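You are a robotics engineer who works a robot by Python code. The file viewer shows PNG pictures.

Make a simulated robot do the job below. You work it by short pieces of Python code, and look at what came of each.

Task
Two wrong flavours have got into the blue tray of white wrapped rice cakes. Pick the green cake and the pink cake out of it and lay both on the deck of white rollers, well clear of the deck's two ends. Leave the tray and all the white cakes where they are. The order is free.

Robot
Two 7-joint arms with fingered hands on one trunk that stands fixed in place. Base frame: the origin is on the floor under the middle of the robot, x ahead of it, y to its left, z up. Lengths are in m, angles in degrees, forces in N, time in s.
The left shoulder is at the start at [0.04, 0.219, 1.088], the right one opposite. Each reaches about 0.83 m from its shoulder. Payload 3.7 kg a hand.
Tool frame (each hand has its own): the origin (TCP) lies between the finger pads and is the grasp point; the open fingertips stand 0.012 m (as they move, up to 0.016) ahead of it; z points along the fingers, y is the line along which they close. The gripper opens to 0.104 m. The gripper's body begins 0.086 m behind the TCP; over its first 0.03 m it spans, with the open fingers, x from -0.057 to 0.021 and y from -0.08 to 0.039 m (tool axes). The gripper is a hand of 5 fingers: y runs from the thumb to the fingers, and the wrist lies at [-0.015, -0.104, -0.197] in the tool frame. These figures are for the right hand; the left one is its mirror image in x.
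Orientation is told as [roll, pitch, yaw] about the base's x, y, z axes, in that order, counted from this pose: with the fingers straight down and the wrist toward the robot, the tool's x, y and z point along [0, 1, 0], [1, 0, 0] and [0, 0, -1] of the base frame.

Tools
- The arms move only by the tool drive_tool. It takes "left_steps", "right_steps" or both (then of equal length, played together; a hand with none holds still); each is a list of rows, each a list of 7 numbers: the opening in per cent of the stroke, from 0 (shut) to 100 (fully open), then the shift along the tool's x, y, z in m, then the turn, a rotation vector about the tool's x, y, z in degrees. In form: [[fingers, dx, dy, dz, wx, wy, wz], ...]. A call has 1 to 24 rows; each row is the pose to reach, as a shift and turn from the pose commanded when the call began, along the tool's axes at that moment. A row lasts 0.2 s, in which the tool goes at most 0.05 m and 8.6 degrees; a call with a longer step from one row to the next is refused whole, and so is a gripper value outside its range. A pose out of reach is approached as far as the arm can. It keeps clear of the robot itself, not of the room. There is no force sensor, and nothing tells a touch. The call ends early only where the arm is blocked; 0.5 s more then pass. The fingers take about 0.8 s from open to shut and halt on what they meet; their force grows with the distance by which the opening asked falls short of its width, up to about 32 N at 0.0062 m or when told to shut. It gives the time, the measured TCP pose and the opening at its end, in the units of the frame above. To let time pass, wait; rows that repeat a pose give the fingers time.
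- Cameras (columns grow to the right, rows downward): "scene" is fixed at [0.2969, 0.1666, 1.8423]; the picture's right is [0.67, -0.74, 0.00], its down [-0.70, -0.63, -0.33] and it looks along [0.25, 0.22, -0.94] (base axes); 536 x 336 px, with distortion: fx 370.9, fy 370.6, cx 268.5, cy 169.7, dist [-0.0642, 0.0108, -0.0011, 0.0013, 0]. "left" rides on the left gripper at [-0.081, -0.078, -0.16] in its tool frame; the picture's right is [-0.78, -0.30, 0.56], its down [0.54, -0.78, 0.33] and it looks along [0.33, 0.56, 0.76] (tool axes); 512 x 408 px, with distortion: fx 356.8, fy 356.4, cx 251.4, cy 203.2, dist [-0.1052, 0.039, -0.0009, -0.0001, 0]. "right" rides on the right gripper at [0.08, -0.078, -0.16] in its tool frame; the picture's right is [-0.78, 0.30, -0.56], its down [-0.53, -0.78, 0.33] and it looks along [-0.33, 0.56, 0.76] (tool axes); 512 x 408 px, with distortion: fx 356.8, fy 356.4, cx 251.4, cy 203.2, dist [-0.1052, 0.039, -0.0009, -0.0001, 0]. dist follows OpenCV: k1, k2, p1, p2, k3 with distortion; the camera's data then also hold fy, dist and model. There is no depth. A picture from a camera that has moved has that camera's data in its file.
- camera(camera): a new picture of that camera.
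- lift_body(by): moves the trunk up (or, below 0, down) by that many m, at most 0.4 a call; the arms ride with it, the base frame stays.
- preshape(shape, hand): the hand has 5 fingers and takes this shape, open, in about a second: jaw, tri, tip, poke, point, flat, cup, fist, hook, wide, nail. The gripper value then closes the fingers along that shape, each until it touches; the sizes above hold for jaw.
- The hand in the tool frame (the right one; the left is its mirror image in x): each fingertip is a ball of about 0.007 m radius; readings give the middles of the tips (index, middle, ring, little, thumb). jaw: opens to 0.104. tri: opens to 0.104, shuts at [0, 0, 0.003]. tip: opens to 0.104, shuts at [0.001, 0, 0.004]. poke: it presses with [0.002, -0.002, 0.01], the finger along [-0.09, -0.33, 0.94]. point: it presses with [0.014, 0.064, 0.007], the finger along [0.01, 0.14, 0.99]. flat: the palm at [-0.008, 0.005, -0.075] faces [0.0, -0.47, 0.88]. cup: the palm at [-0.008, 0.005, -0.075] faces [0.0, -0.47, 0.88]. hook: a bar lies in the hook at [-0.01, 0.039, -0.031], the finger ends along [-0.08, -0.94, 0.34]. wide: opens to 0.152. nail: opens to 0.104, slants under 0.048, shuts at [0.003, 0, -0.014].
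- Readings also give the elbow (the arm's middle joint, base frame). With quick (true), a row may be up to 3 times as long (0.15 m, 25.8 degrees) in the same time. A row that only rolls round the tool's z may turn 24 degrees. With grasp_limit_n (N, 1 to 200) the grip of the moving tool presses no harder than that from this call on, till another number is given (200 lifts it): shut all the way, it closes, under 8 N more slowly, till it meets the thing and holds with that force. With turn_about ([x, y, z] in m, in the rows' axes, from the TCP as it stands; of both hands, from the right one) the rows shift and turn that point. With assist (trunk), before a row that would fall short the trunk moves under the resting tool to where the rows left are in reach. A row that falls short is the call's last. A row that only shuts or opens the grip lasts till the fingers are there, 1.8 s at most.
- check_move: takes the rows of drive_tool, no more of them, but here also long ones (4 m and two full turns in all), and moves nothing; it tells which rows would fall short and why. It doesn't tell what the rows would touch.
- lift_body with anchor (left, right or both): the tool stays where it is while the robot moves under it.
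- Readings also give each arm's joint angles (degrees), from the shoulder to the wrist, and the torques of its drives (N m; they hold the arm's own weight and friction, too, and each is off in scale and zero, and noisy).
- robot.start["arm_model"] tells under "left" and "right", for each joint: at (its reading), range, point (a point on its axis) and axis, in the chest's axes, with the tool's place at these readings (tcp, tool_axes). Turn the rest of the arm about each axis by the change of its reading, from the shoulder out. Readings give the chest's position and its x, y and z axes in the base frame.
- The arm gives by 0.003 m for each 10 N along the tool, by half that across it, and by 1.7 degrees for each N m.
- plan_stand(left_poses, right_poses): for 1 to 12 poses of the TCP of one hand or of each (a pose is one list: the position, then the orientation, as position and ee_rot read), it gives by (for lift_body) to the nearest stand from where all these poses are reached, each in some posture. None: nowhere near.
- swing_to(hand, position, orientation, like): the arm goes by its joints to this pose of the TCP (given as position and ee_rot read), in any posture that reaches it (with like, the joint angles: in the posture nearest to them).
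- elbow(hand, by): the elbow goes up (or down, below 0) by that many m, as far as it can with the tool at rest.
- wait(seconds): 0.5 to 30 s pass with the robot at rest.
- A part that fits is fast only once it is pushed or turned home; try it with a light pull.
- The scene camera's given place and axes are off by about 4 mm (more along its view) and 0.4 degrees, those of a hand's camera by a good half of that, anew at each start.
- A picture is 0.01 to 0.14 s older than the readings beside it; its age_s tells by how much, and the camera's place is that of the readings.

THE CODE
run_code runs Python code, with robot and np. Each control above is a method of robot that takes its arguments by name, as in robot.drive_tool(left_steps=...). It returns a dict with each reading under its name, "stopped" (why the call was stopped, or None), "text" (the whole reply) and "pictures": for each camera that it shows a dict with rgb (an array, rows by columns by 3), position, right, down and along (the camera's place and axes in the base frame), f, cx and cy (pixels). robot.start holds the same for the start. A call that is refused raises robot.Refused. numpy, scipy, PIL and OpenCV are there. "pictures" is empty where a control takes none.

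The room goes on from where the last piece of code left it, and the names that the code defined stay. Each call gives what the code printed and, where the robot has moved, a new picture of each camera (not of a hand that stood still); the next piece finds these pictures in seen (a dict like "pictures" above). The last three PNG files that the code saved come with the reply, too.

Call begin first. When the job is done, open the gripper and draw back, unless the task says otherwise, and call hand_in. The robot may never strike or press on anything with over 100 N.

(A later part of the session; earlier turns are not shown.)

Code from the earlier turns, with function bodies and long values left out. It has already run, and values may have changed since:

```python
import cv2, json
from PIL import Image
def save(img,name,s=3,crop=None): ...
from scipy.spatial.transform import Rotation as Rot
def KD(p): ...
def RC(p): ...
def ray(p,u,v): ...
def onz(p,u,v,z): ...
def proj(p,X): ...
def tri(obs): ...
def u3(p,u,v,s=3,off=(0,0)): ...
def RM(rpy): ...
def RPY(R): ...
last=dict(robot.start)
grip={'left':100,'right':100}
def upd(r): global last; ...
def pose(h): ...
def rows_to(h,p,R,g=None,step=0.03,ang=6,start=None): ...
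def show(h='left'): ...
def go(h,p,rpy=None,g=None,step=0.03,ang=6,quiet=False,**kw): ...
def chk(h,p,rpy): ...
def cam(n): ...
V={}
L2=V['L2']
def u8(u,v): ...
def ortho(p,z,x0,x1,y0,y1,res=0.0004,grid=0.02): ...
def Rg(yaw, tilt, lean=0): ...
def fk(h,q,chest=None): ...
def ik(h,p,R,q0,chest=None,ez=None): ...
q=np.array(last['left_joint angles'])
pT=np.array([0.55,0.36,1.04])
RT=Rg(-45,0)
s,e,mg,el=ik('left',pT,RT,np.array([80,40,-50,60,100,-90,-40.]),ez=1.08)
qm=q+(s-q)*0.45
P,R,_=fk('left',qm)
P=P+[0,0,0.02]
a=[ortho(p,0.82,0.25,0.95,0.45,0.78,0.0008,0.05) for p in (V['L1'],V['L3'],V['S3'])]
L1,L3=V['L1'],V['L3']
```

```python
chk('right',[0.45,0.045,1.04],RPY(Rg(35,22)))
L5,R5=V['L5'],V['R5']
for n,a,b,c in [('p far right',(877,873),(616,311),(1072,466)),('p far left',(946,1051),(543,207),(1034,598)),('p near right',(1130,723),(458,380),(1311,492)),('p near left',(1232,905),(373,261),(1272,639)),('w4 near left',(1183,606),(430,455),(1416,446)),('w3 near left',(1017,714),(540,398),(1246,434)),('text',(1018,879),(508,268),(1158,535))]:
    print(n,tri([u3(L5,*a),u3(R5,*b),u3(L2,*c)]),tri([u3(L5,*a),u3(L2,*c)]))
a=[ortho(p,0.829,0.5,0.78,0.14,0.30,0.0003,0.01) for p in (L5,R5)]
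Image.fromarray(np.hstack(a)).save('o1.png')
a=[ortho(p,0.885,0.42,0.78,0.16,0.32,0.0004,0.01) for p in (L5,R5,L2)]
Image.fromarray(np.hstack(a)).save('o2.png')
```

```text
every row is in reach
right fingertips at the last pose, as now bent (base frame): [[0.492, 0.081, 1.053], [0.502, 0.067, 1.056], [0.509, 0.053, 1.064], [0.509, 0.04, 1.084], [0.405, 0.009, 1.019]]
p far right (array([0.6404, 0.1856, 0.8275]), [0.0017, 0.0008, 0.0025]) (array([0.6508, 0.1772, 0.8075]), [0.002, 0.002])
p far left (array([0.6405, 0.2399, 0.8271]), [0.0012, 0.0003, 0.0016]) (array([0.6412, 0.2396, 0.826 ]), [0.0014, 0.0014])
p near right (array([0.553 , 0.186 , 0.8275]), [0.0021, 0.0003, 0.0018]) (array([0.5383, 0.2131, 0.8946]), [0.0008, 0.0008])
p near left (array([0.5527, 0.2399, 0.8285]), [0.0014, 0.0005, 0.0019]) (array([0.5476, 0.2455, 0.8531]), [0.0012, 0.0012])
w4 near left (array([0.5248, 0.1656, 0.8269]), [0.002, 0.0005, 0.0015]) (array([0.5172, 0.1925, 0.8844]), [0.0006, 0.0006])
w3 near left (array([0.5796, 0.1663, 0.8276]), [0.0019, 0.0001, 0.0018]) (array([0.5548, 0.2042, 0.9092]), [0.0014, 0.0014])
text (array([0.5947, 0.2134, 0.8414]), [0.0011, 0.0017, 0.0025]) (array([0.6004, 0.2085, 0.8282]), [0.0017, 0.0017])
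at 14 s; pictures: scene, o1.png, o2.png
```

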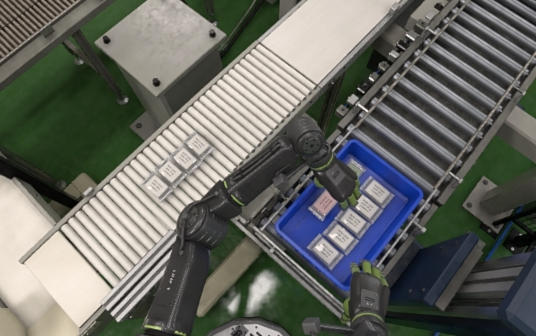

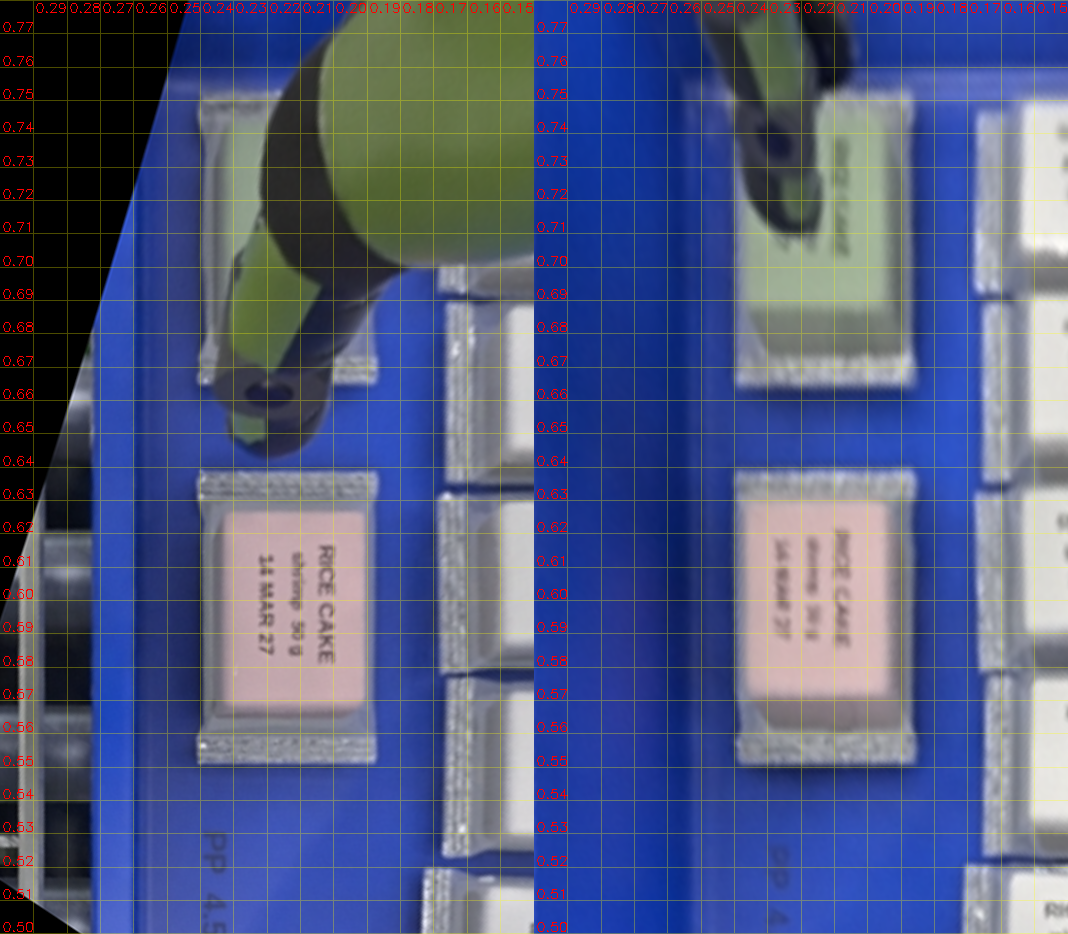

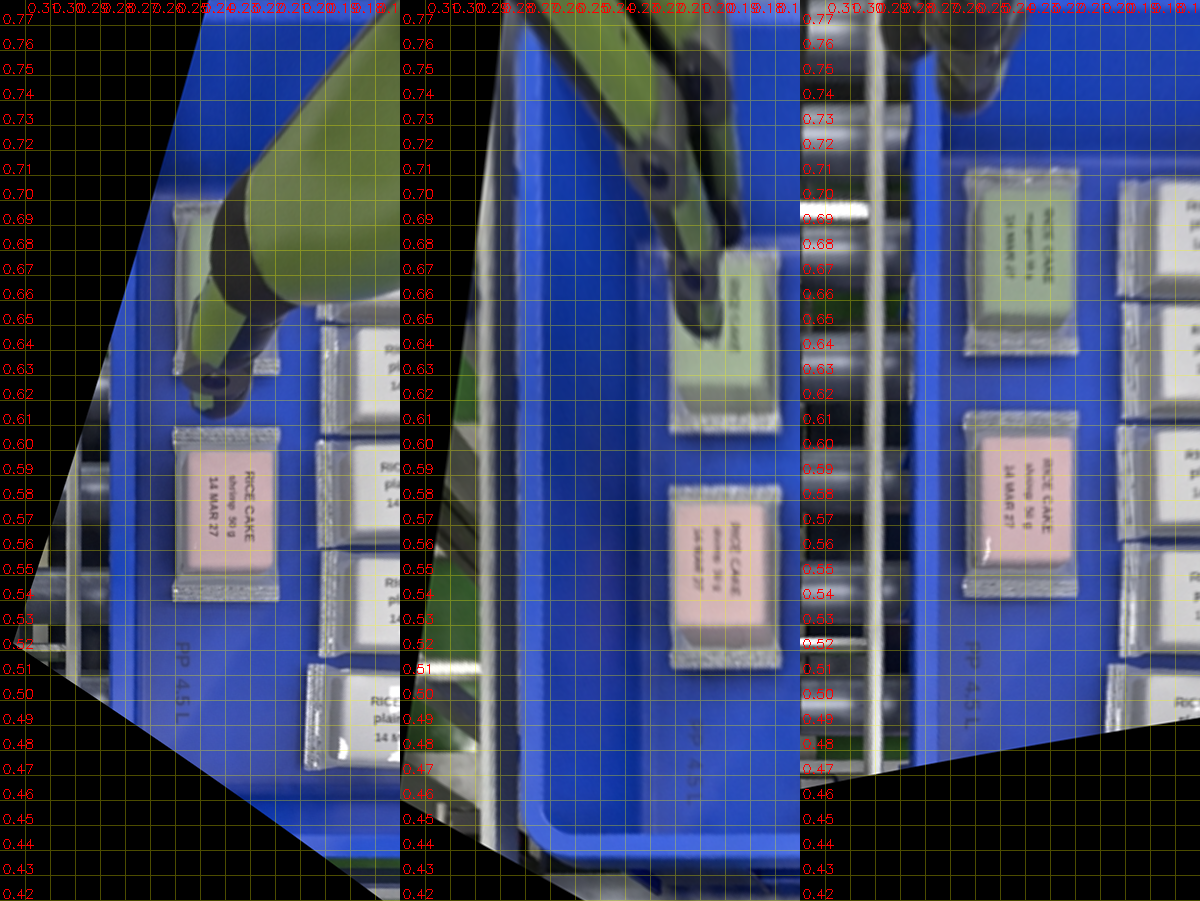

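```python
go('right',[0.45,0.045,1.04],Rg(35,22))
V['R6']=cam('right')
def profile(p,h='left',xt=0.0,res=0.0003,P=None,R=None):
    if P is None: P,R=pose(h)
    ys=np.arange(-0.10,0.08,res); zs=np.arange(-0.16,0.04,res)
    Z,Y=np.meshgrid(zs,ys,indexing='ij')
    W=P+np.c_[np.full(Y.size,xt),Y.ravel(),Z.ravel()]@R.T
    uv=proj(p,W).reshape(*Y.shape,2).astype(np.float32)
    im=cv2.remap(np.ascontiguousarray(p['rgb']),uv[...,0],uv[...,1],cv2.INTER_CUBIC); ov=im.copy()
    for z in np.arange(-0.15,0.04,0.01):
        r=int(round((z+0.16)/res)); cv2.line(ov,(0,r),(im.shape[1],r),(255,255,0),1); cv2.putText(im,'%d'%round(z*1000),(2,r-2),0,0.4,(255,0,0),1)
    for y in np.arange(-0.09,0.08,0.01):
        c=int(round((y+0.10)/res)); cv2.line(ov,(c,0),(c,im.shape[0]),(255,255,0),1); cv2.putText(im,'%d'%round(y*1000),(c-8,12),0,0.4,(255,0,0),1)
    return cv2.addWeighted(im,0.7,ov,0.3,0)
Image.fromarray(np.hstack([profile(V['L5']),profile(V['R6'])])).save('o1.png')
save(V['R6']['rgb'],'right.png',3); print(V['R6']['position'])
```

```text
right [0.4491, 0.0439, 1.0386] [-13.0, -17.6, 36.7] w 0.1037 stopped None 
  q [106.8, 22.2, -84.9, 120.0, -125.6, 78.4, -115.3] tau [14.83, 0.01, 7.92, -1.17, -1.01, 0.0, 0.03] elbow [0.3296, -0.3196, 1.1778] chest [0.0034, 0.0017, 1.0892]
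[0.2896 0.0662 1.148 ]
at 16 s; pictures: scene, right, o1.png, right.png
```

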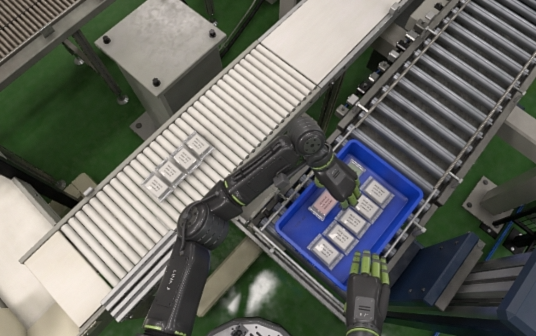

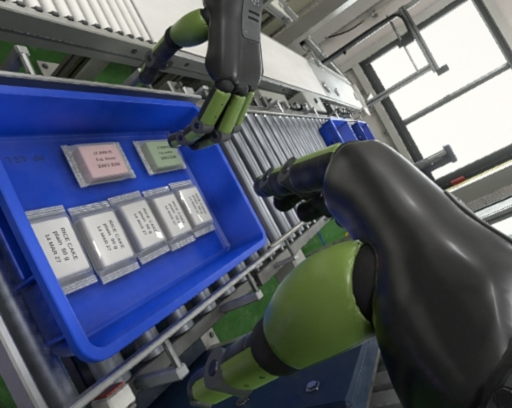

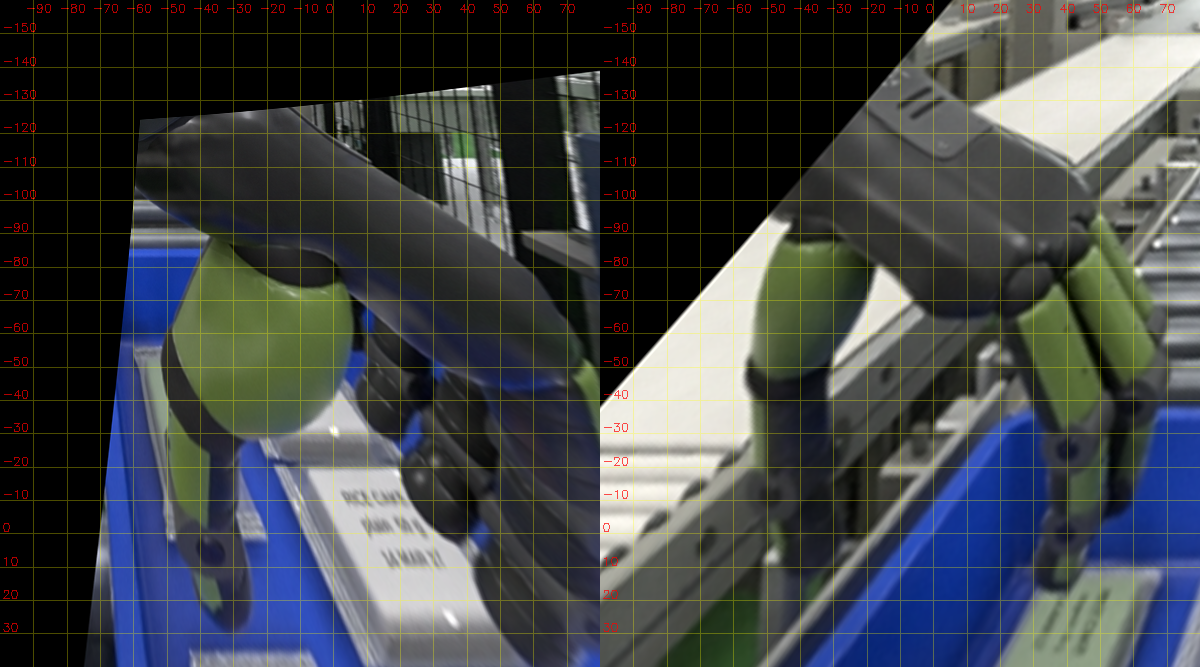

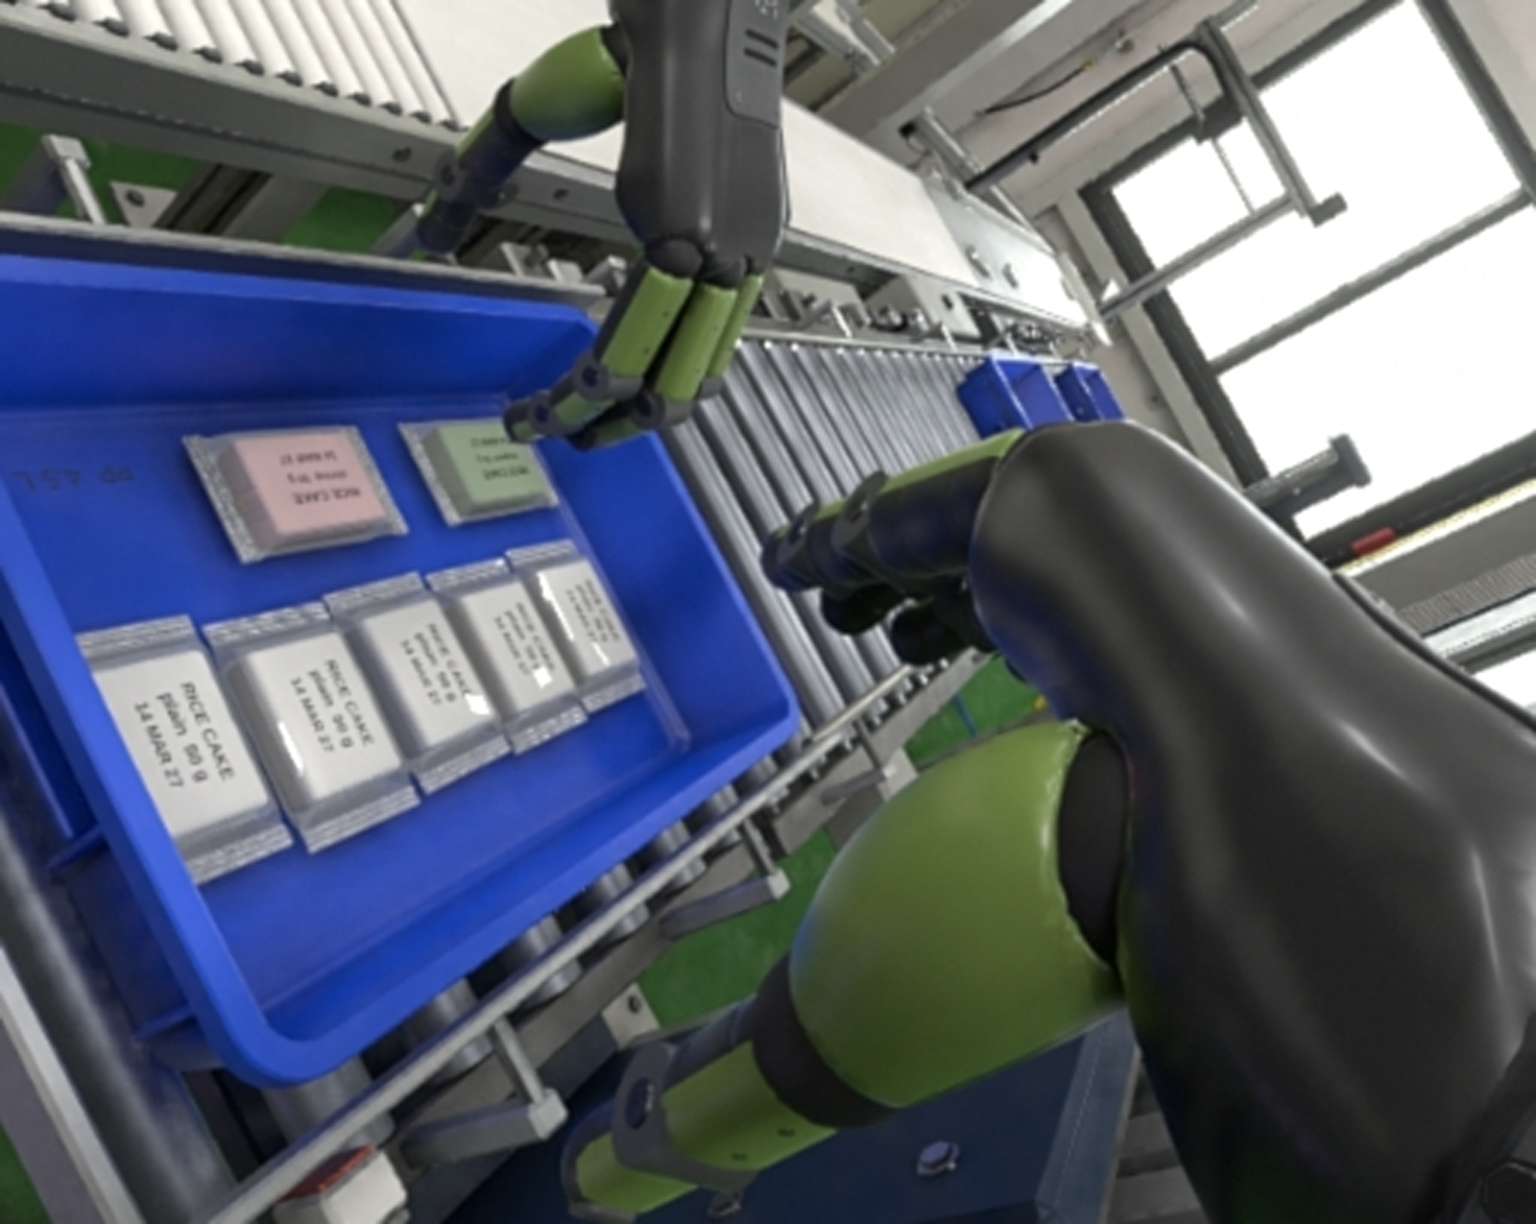

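```python
print('PP',tri([u3(L5,1319,834),u3(R5,318,320),u3(L2,1362,643)]))
print('L',tri([u3(L5,1453,767),u3(R5,240,343),u3(L2,1475,663)]))
RG=Rg(-90,4,2.5)
go('left',[0.593,0.2125,0.90],RG,g=53)
go('left',[0.593,0.2125,0.865],RG,step=0.01)
print(last['left_fingertips'])
def tips(h='left'):
    P,R=pose(h); return P+np.array(last[h+'_fingertips'])@R.T
print(tips())
V['L7']=cam('left');V['R7']=cam('right')
save(V['L7']['rgb'],'left.png',3);save(V['R7']['rgb'],'right.png',5,(0,20,260,260))
```

```text
PP (array([0.528, 0.232, 0.814]), [0.0012, 0.0009, 0.0021])
L (array([0.4944, 0.2331, 0.8174]), [0.0023, 0.0005, 0.002])
left [0.5931, 0.2099, 0.8997] [4.0, 2.4, -90.2] w 0.0547 stopped None 
  q [75.3, 30.4, -51.2, 55.3, 92.8, -92.2, -70.1] tau [15.6, 0.68, 3.65, 2.99, 0.71, 0.26, -0.01] elbow [0.3163, 0.3663, 1.0276] chest [0.0027, 0.0006, 1.0874]
left [0.5927, 0.2142, 0.8645] [3.9, 2.5, -90.2] w 0.0551 stopped None 
  q [71.5, 31.0, -51.0, 55.4, 91.9, -89.5, -72.5] tau [15.68, 0.85, 3.62, 3.33, 0.74, 0.25, -0.06] elbow [0.3089, 0.3722, 1.0135] chest [0.0027, 0.0007, 1.0874]
[[-0.0062, 0.0352, 0.0044], [0.0113, 0.0341, 0.0032], [0.0275, 0.0348, 0.0003], [0.0414, 0.0368, -0.0128], [-0.0002, -0.0359, 0.0036]]
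[[0.5867 0.1793 0.8582]
 [0.6041 0.1802 0.8606]
 [0.62   0.1793 0.8646]
 [0.633  0.1766 0.8785]
 [0.5929 0.2502 0.8625]]
at 18 s; pictures: scene, left, left.png, right.png
```

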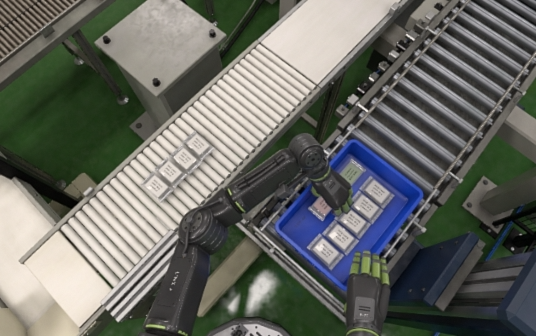

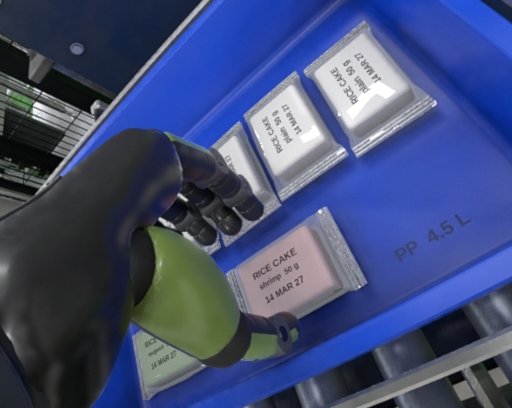

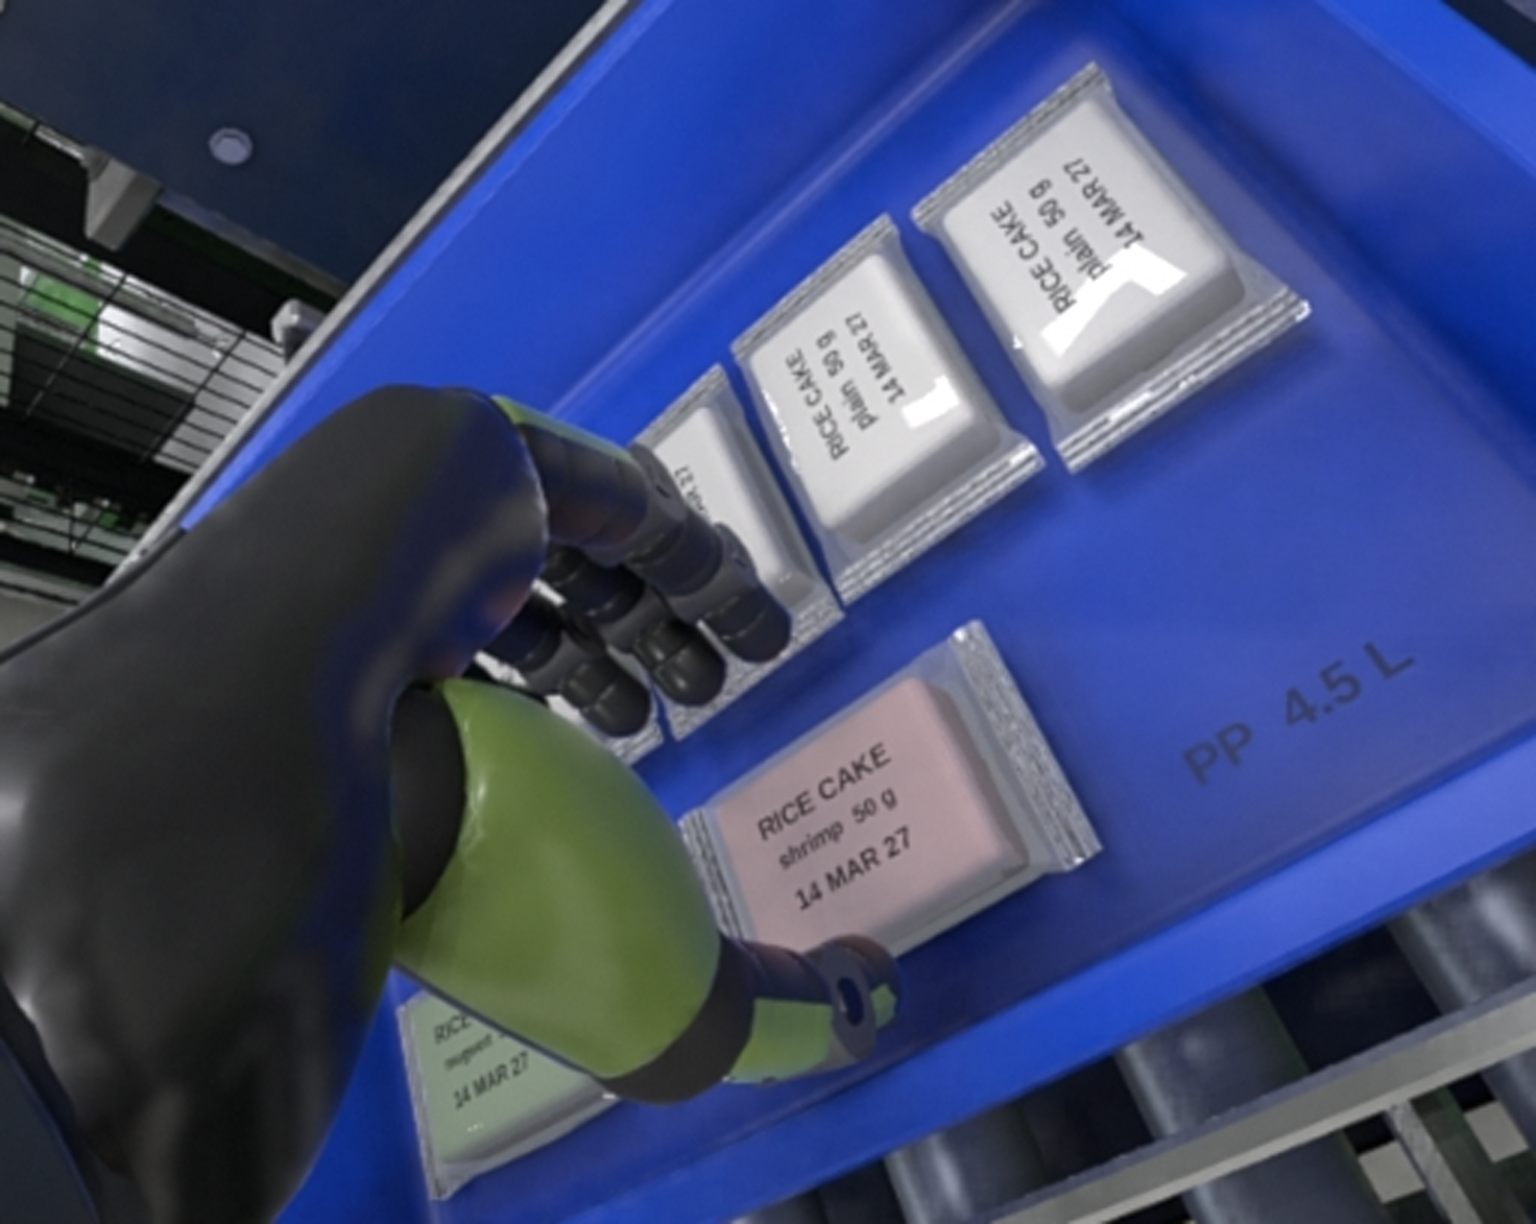

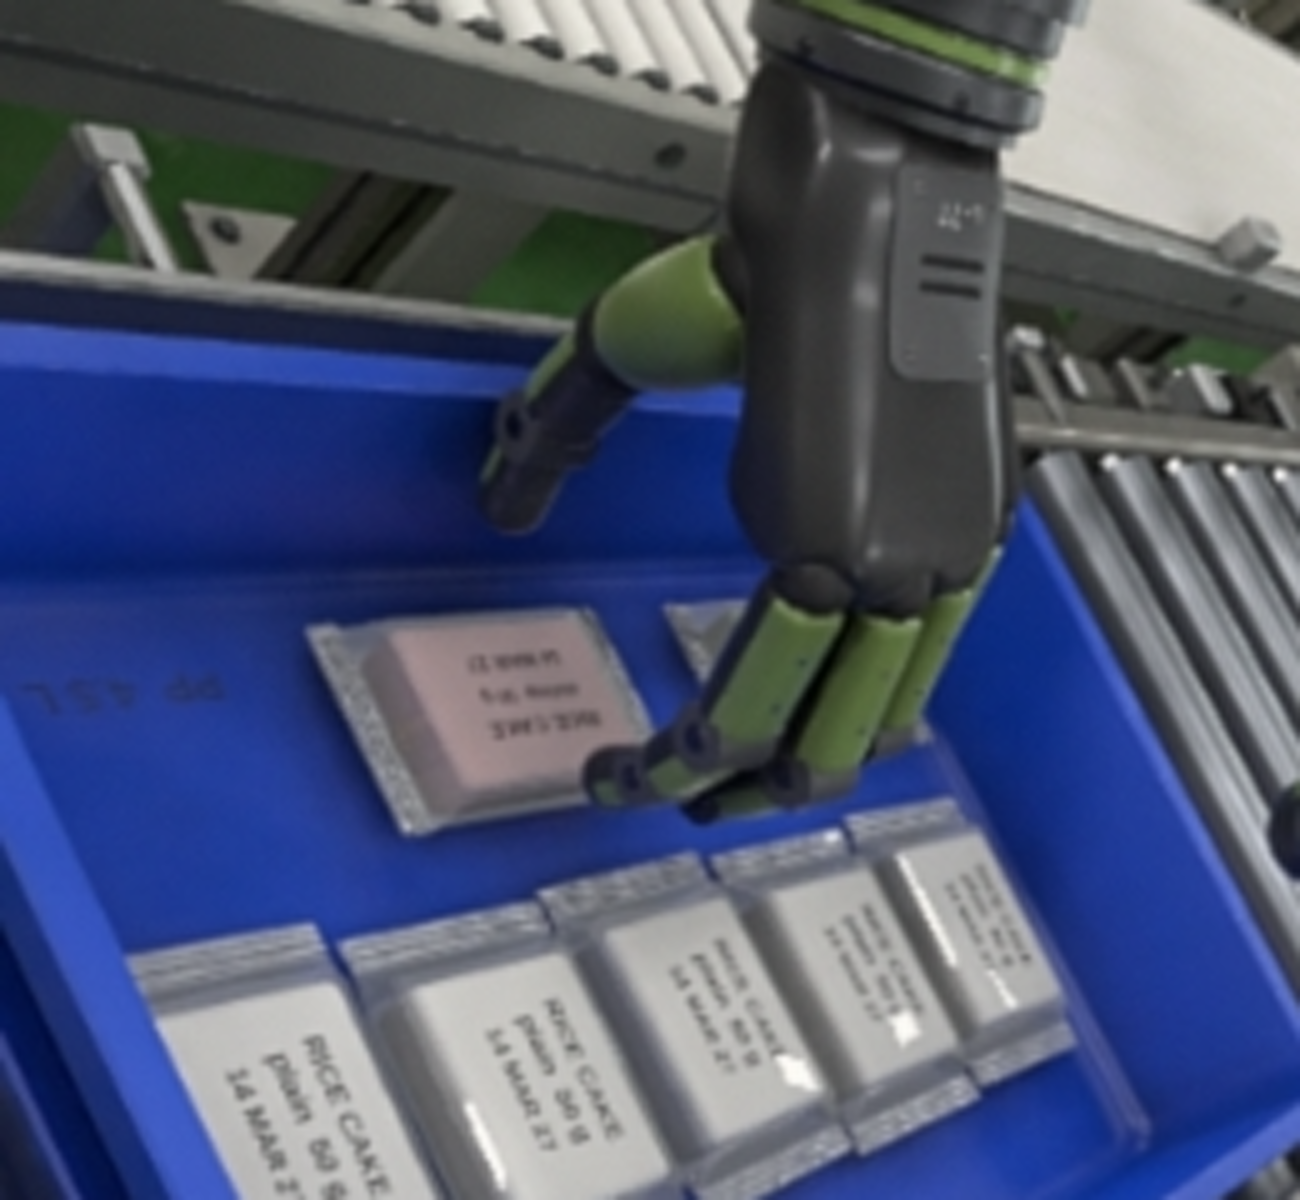

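```python
go('left',[0.593,0.2128,0.846],RG,step=0.007); print(tips())
go('left',[0.593,0.2128,0.833],RG,step=0.005); print(tips())
V['L8']=cam('left');V['R8']=cam('right')
save(V['L8']['rgb'],'left.png',3);save(V['R8']['rgb'],'right.png',5,(0,20,260,260))
```

```text
left [0.5925, 0.2139, 0.8456] [4.3, 2.7, -89.6] w 0.0551 stopped None 
  q [69.5, 30.9, -51.1, 55.8, 90.9, -87.4, -73.0] tau [15.5, 1.03, 3.72, 3.25, 0.71, 0.27, -0.03] elbow [0.3058, 0.3702, 1.0007] chest [0.0026, 0.0007, 1.0874]
[[0.5869 0.1789 0.8391]
 [0.6042 0.18   0.8417]
 [0.6202 0.1792 0.8457]
 [0.6331 0.1767 0.8597]
 [0.5923 0.2499 0.8437]]
left [0.5932, 0.212, 0.8318] [3.9, 2.3, -90.2] w 0.0553 stopped None 
  q [68.5, 30.1, -51.1, 54.1, 90.9, -86.9, -74.8] tau [15.54, 0.95, 3.46, 2.97, 0.79, 0.21, -0.1] elbow [0.3072, 0.3658, 0.9965] chest [0.0025, 0.0007, 1.0874]
[[0.5872 0.177  0.8256]
 [0.6046 0.178  0.828 ]
 [0.6205 0.1771 0.832 ]
 [0.6335 0.1745 0.8459]
 [0.5934 0.248  0.8296]]
at 20 s; pictures: scene, left, left.png, right.png
```

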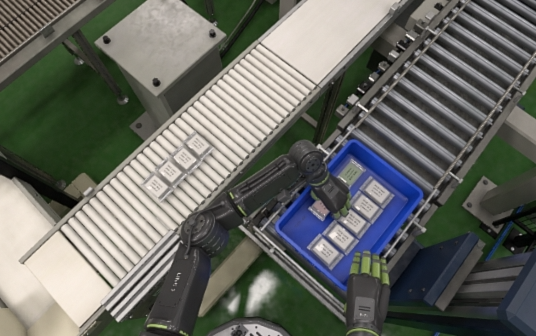

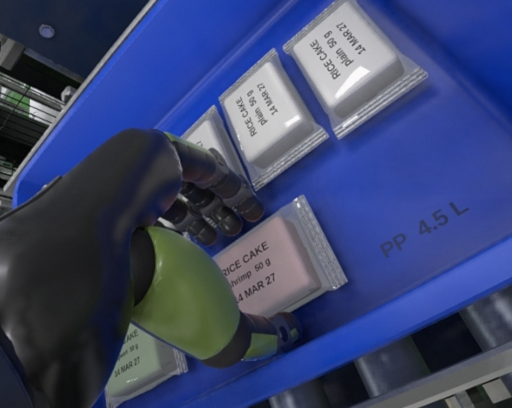

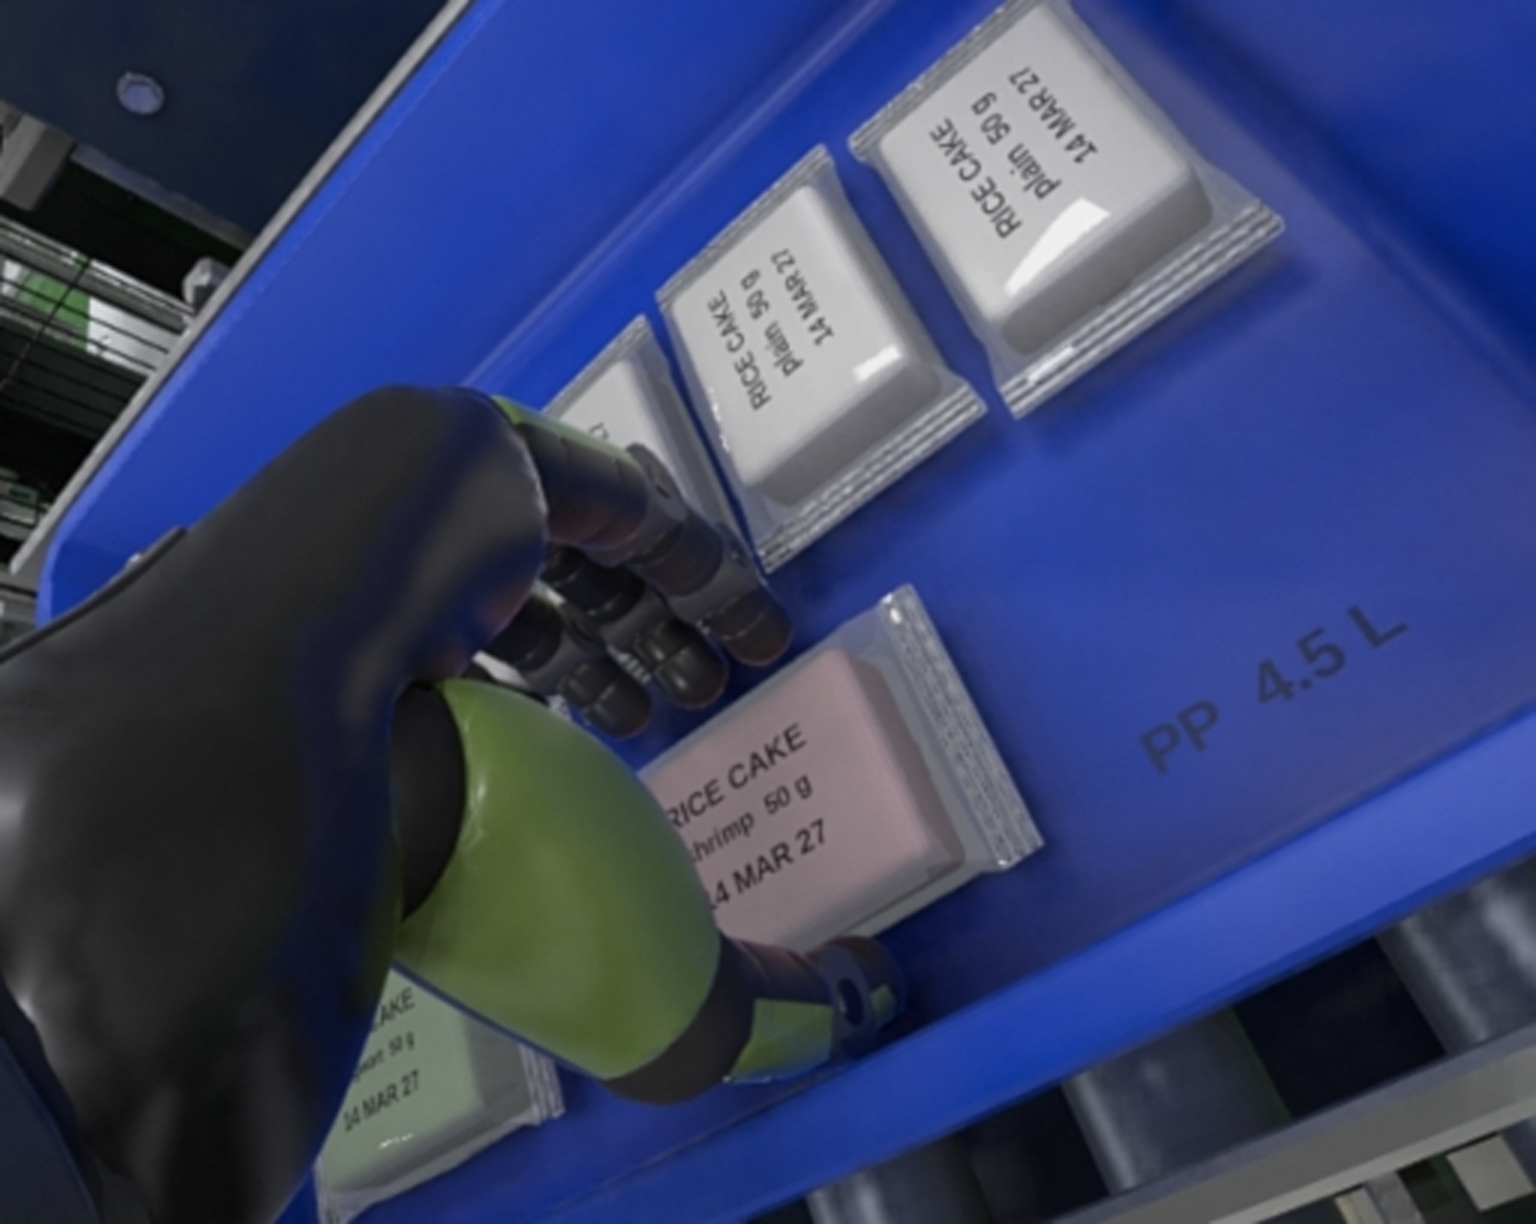

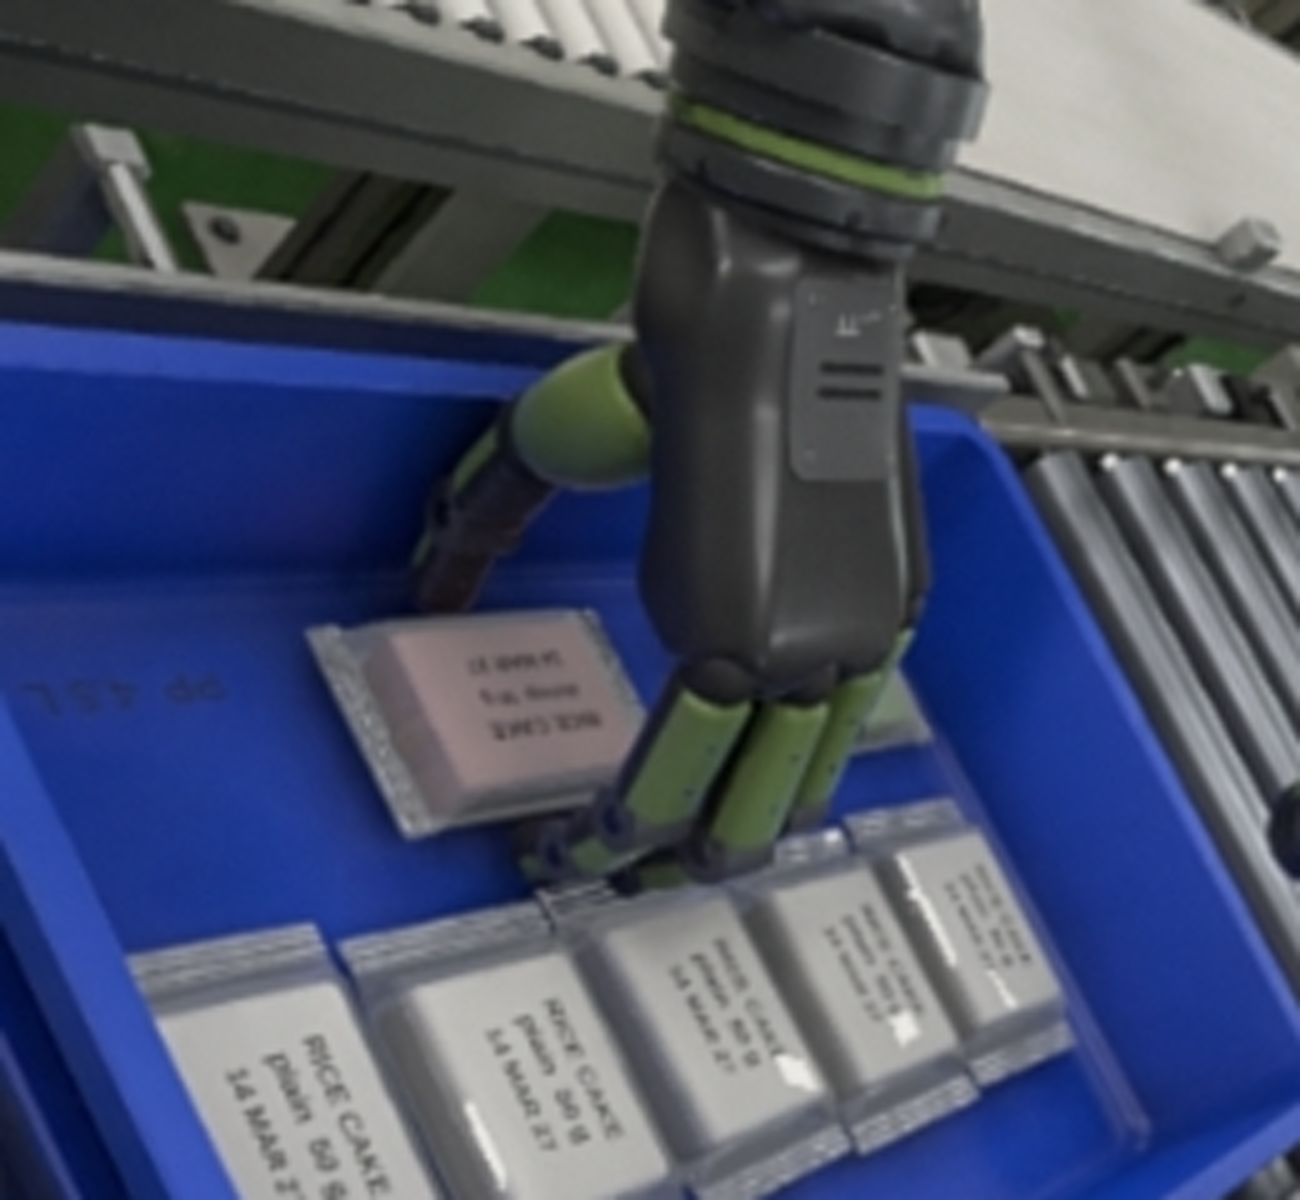

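```python
def setgrip(g,h='left',n=1,**kw):
    grip[h]=g
    upd(robot.drive_tool(**{h+'_steps':[[g,0,0,0,0,0,0]]*n},**kw)); show(h); print(tips(h))
setgrip(0,grasp_limit_n=7,n=3)
V['L9']=cam('left')
P,R=pose('left')
go('left',P+[0,0,0.02],R,step=0.006); print(tips())
V['L10']=cam('left');V['R10']=cam('right')
Image.fromarray(cv2.resize(np.hstack([V['L9']['rgb'][150:,100:420],V['L10']['rgb'][150:,100:420]]),None,fx=2.5,fy=2.5,interpolation=cv2.INTER_CUBIC)).save('left.png');save(V['R10']['rgb'],'right.png',5,(0,20,260,260))
```

```text
left [0.5933, 0.2121, 0.8318] [4.0, 2.3, -90.1] w 0.0463 stopped None 
  q [68.5, 30.2, -51.0, 54.1, 91.0, -86.9, -74.8] tau [15.62, 1.07, 3.33, 3.2, 0.71, 0.16, -0.07] elbow [0.3072, 0.3658, 0.9965] chest [0.0026, 0.0006, 1.0874]
[[0.5881 0.1824 0.8261]
 [0.6048 0.1818 0.8274]
 [0.6216 0.1853 0.8326]
 [0.6348 0.1843 0.8468]
 [0.5936 0.2443 0.8305]]
left [0.592, 0.2144, 0.8524] [3.9, 2.3, -90.1] w 0.0465 stopped None 
  q [70.3, 30.4, -50.5, 54.5, 91.1, -88.8, -73.5] tau [15.87, 0.87, 3.67, 3.25, 0.83, 0.16, -0.11] elbow [0.3117, 0.3678, 0.9998] chest [0.0027, 0.0007, 1.0874]
[[0.5868 0.1847 0.8467]
 [0.6035 0.1841 0.848 ]
 [0.6203 0.1876 0.8532]
 [0.6336 0.1866 0.8674]
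 [0.5923 0.2466 0.8511]]
at 24 s; pictures: scene, left, left.png, right.png
```

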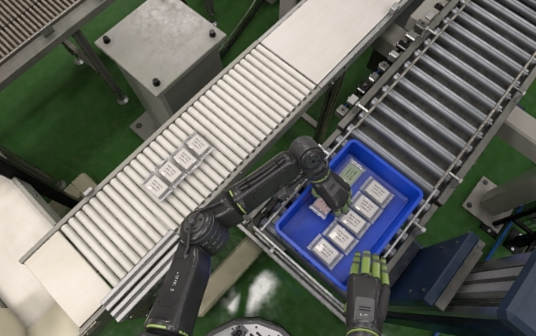

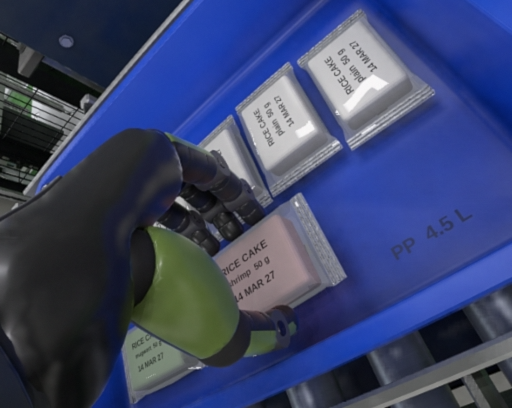

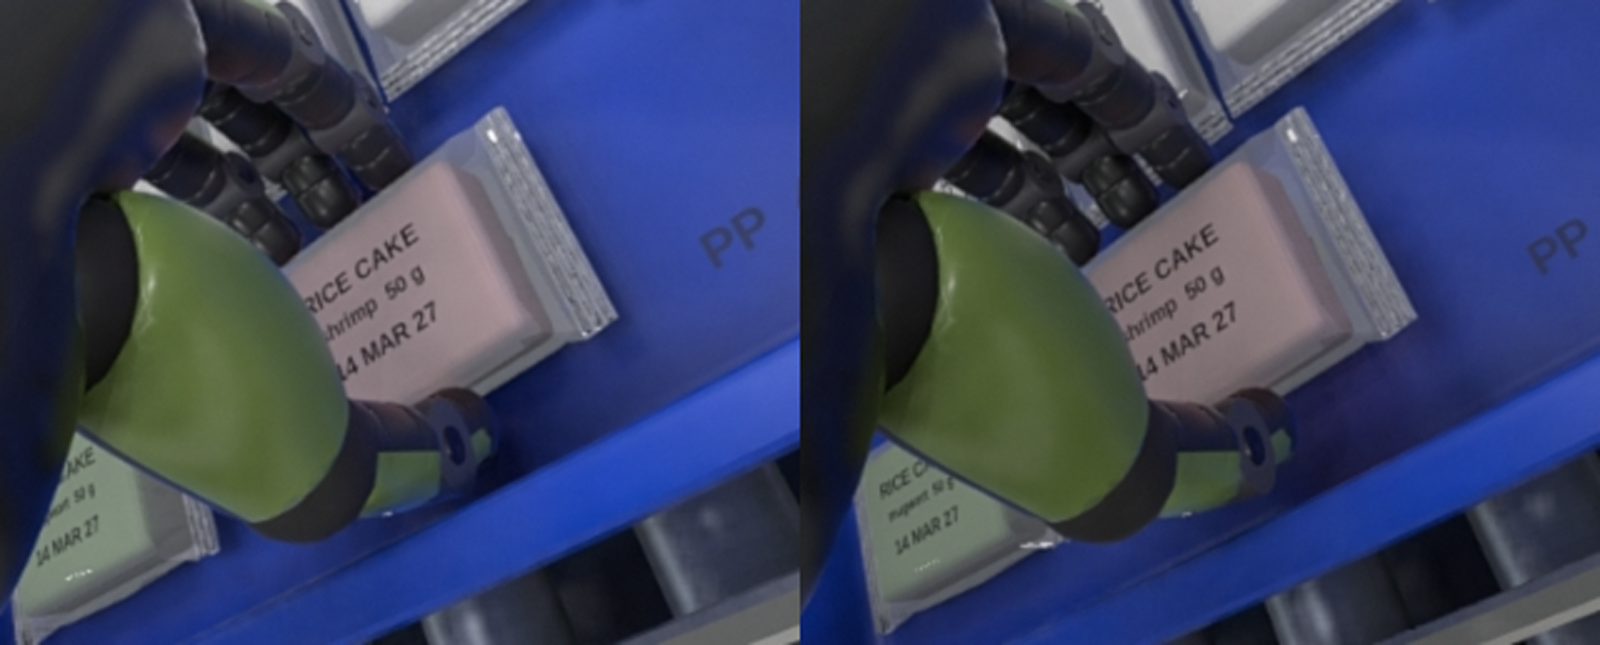

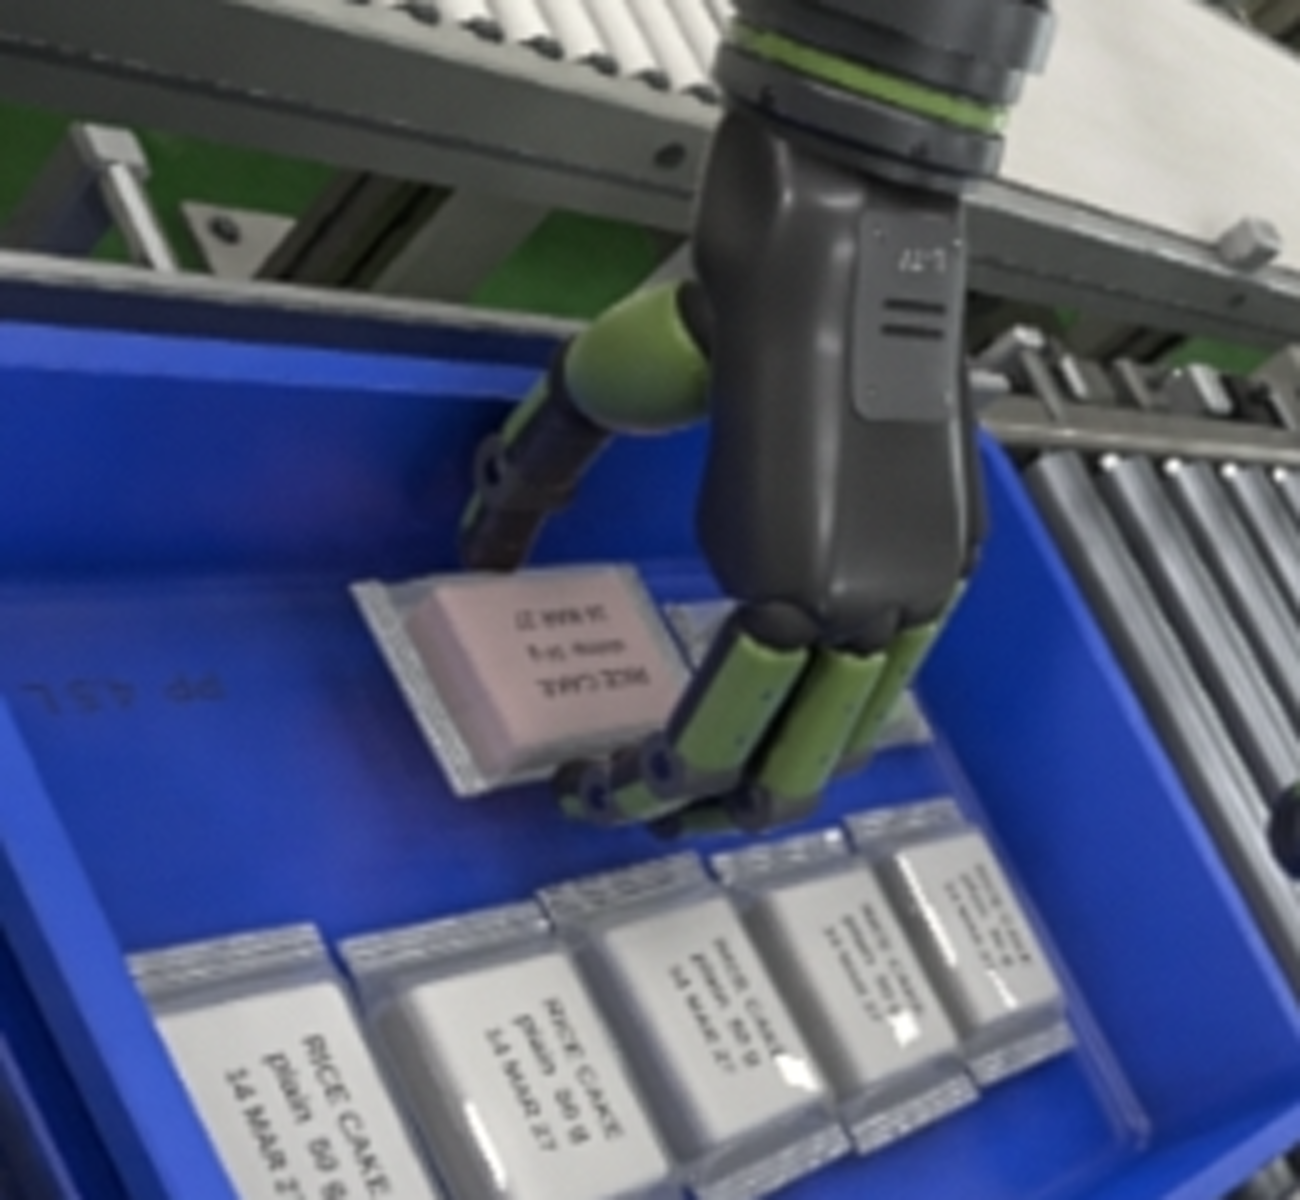

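```python
go('left',[0.59,0.211,0.96],RG,step=0.015)
def Rz(a): return Rot.from_euler('z',a,degrees=True).as_matrix()
q=np.array(last['left_joint angles'])
for p,yaw,ln in [([0.625,0.552,0.825],10,2.5),([0.625,0.552,0.825],10,0),([0.62,0.55,0.825],10,0),([0.625,0.552,0.825],10,-2),([0.572,0.64,0.825],10,0),([0.572,0.64,0.825],10,-2)]:
    R=Rz(90+yaw)@Rg(-90,4,ln)
    for ch in (1.087,1.03):
        s,e,mg,el=ik('left',np.array(p),R,q,chest=[0.003,0.002,ch],ez=1.03)
        print(p,yaw,ln,ch,np.round(s),'%.4f'%e,el)
    print(robot.plan_stand(left_poses=[list(p)+list(map(float,RPY(R)))])['text'])
```

```text
left [0.5913, 0.2091, 0.9609] [4.0, 2.3, -90.1] w 0.0465 stopped None 
  q [81.0, 29.3, -49.4, 53.9, 92.9, -97.6, -67.1] tau [16.05, 0.1, 3.38, 2.91, 0.74, 0.29, -0.05] elbow [0.3236, 0.3613, 1.0596] chest [0.0029, 0.0002, 1.0906]
[0.625, 0.552, 0.825] 10 2.5 1.087 [ 72.  51. -61.  41.  70. -56.  -4.] 0.0000 [0.2491 0.4534 1.03  ]
[0.625, 0.552, 0.825] 10 2.5 1.03 [ 90.  54. -90.  43.  87. -55.  -1.] 0.0000 [0.2466 0.4626 1.0299]
by: None
[0.625, 0.552, 0.825] 10 0 1.087 [ 71.  53. -64.  46.  71. -53.  -1.] 0.0000 [0.2375 0.4631 1.03  ]
[0.625, 0.552, 0.825] 10 0 1.03 [ 90.  56. -92.  48.  86. -52.   2.] 0.0000 [0.2356 0.4714 1.0299]
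by: 0.0
[0.62, 0.55, 0.825] 10 0 1.087 [ 70.  55. -64.  48.  71. -53.   1.] 0.0000 [0.2308 0.4684 1.03  ]
[0.62, 0.55, 0.825] 10 0 1.03 [ 90.  58. -92.  50.  85. -52.   4.] 0.0000 [0.2291 0.4762 1.0299]
by: 0.0
[0.625, 0.552, 0.825] 10 -2 1.087 [ 70.  55. -65.  49.  71. -50.   2.] 0.0000 [0.2291 0.4697 1.03  ]
[0.625, 0.552, 0.825] 10 -2 1.03 [ 90.  58. -93.  51.  85. -49.   4.] 0.0000 [0.2274 0.4774 1.0299]
by: 0.0
[0.572, 0.64, 0.825] 10 0 1.087 [ 68.  59. -55.  37.  78. -53. -19.] 0.0000 [0.212  0.4816 1.03  ]
[0.572, 0.64, 0.825] 10 0 1.03 [ 90.  62. -92.  40.  98. -52. -16.] 0.0000 [0.207  0.4909 1.0298]
by: None
[0.572, 0.64, 0.825] 10 -2 1.087 [ 66.  61. -57.  41.  81. -50. -17.] 0.0000 [0.2012 0.4882 1.03  ]
[0.572, 0.64, 0.825] 10 -2 1.03 [ 90.  64. -93.  43.  98. -49. -15.] 0.0000 [0.197  0.4967 1.0298]
by: None
at 26 s; pictures: scene, left
```

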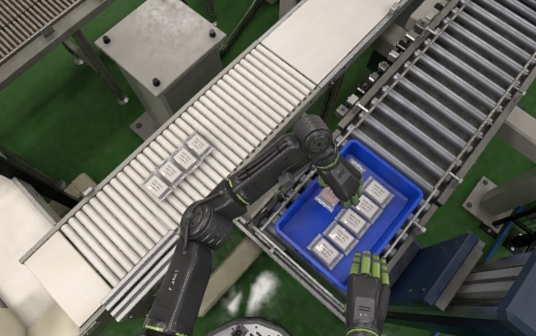

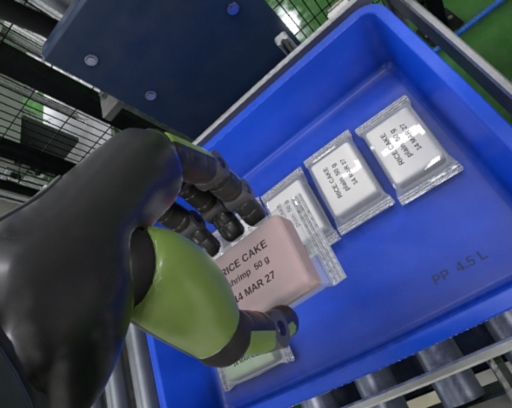

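```python
RP=Rz(100)@Rg(-90,4,0)
go('left',[0.57,0.38,0.96],Rz(50)@Rg(-90,4,1),step=0.02,ang=5)
chk('left',[0.62,0.555,0.92],RPY(RP))
chk('left',[0.625,0.555,0.825],RPY(RP))
```

```text
left [0.5701, 0.3814, 0.9592] [4.4, 1.3, -39.9] w 0.0457 stopped None 
  q [72.0, 55.8, -45.0, 74.8, 84.3, -81.9, -28.7] tau [12.71, 2.29, 4.66, 1.97, 0.31, 0.66, -0.04] elbow [0.2289, 0.4749, 1.0421] chest [0.0012, 0.0021, 1.087]
every row is in reach
left fingertips at the last pose, as now bent (base frame): [[0.651, 0.553, 0.916], [0.648, 0.57, 0.918], [0.642, 0.585, 0.923], [0.64, 0.599, 0.937], [0.589, 0.548, 0.918]]
every row is in reach
left fingertips at the last pose, as now bent (base frame): [[0.656, 0.553, 0.821], [0.653, 0.57, 0.823], [0.647, 0.585, 0.828], [0.645, 0.598, 0.842], [0.594, 0.548, 0.823]]
at 28 s; pictures: scene, left
```

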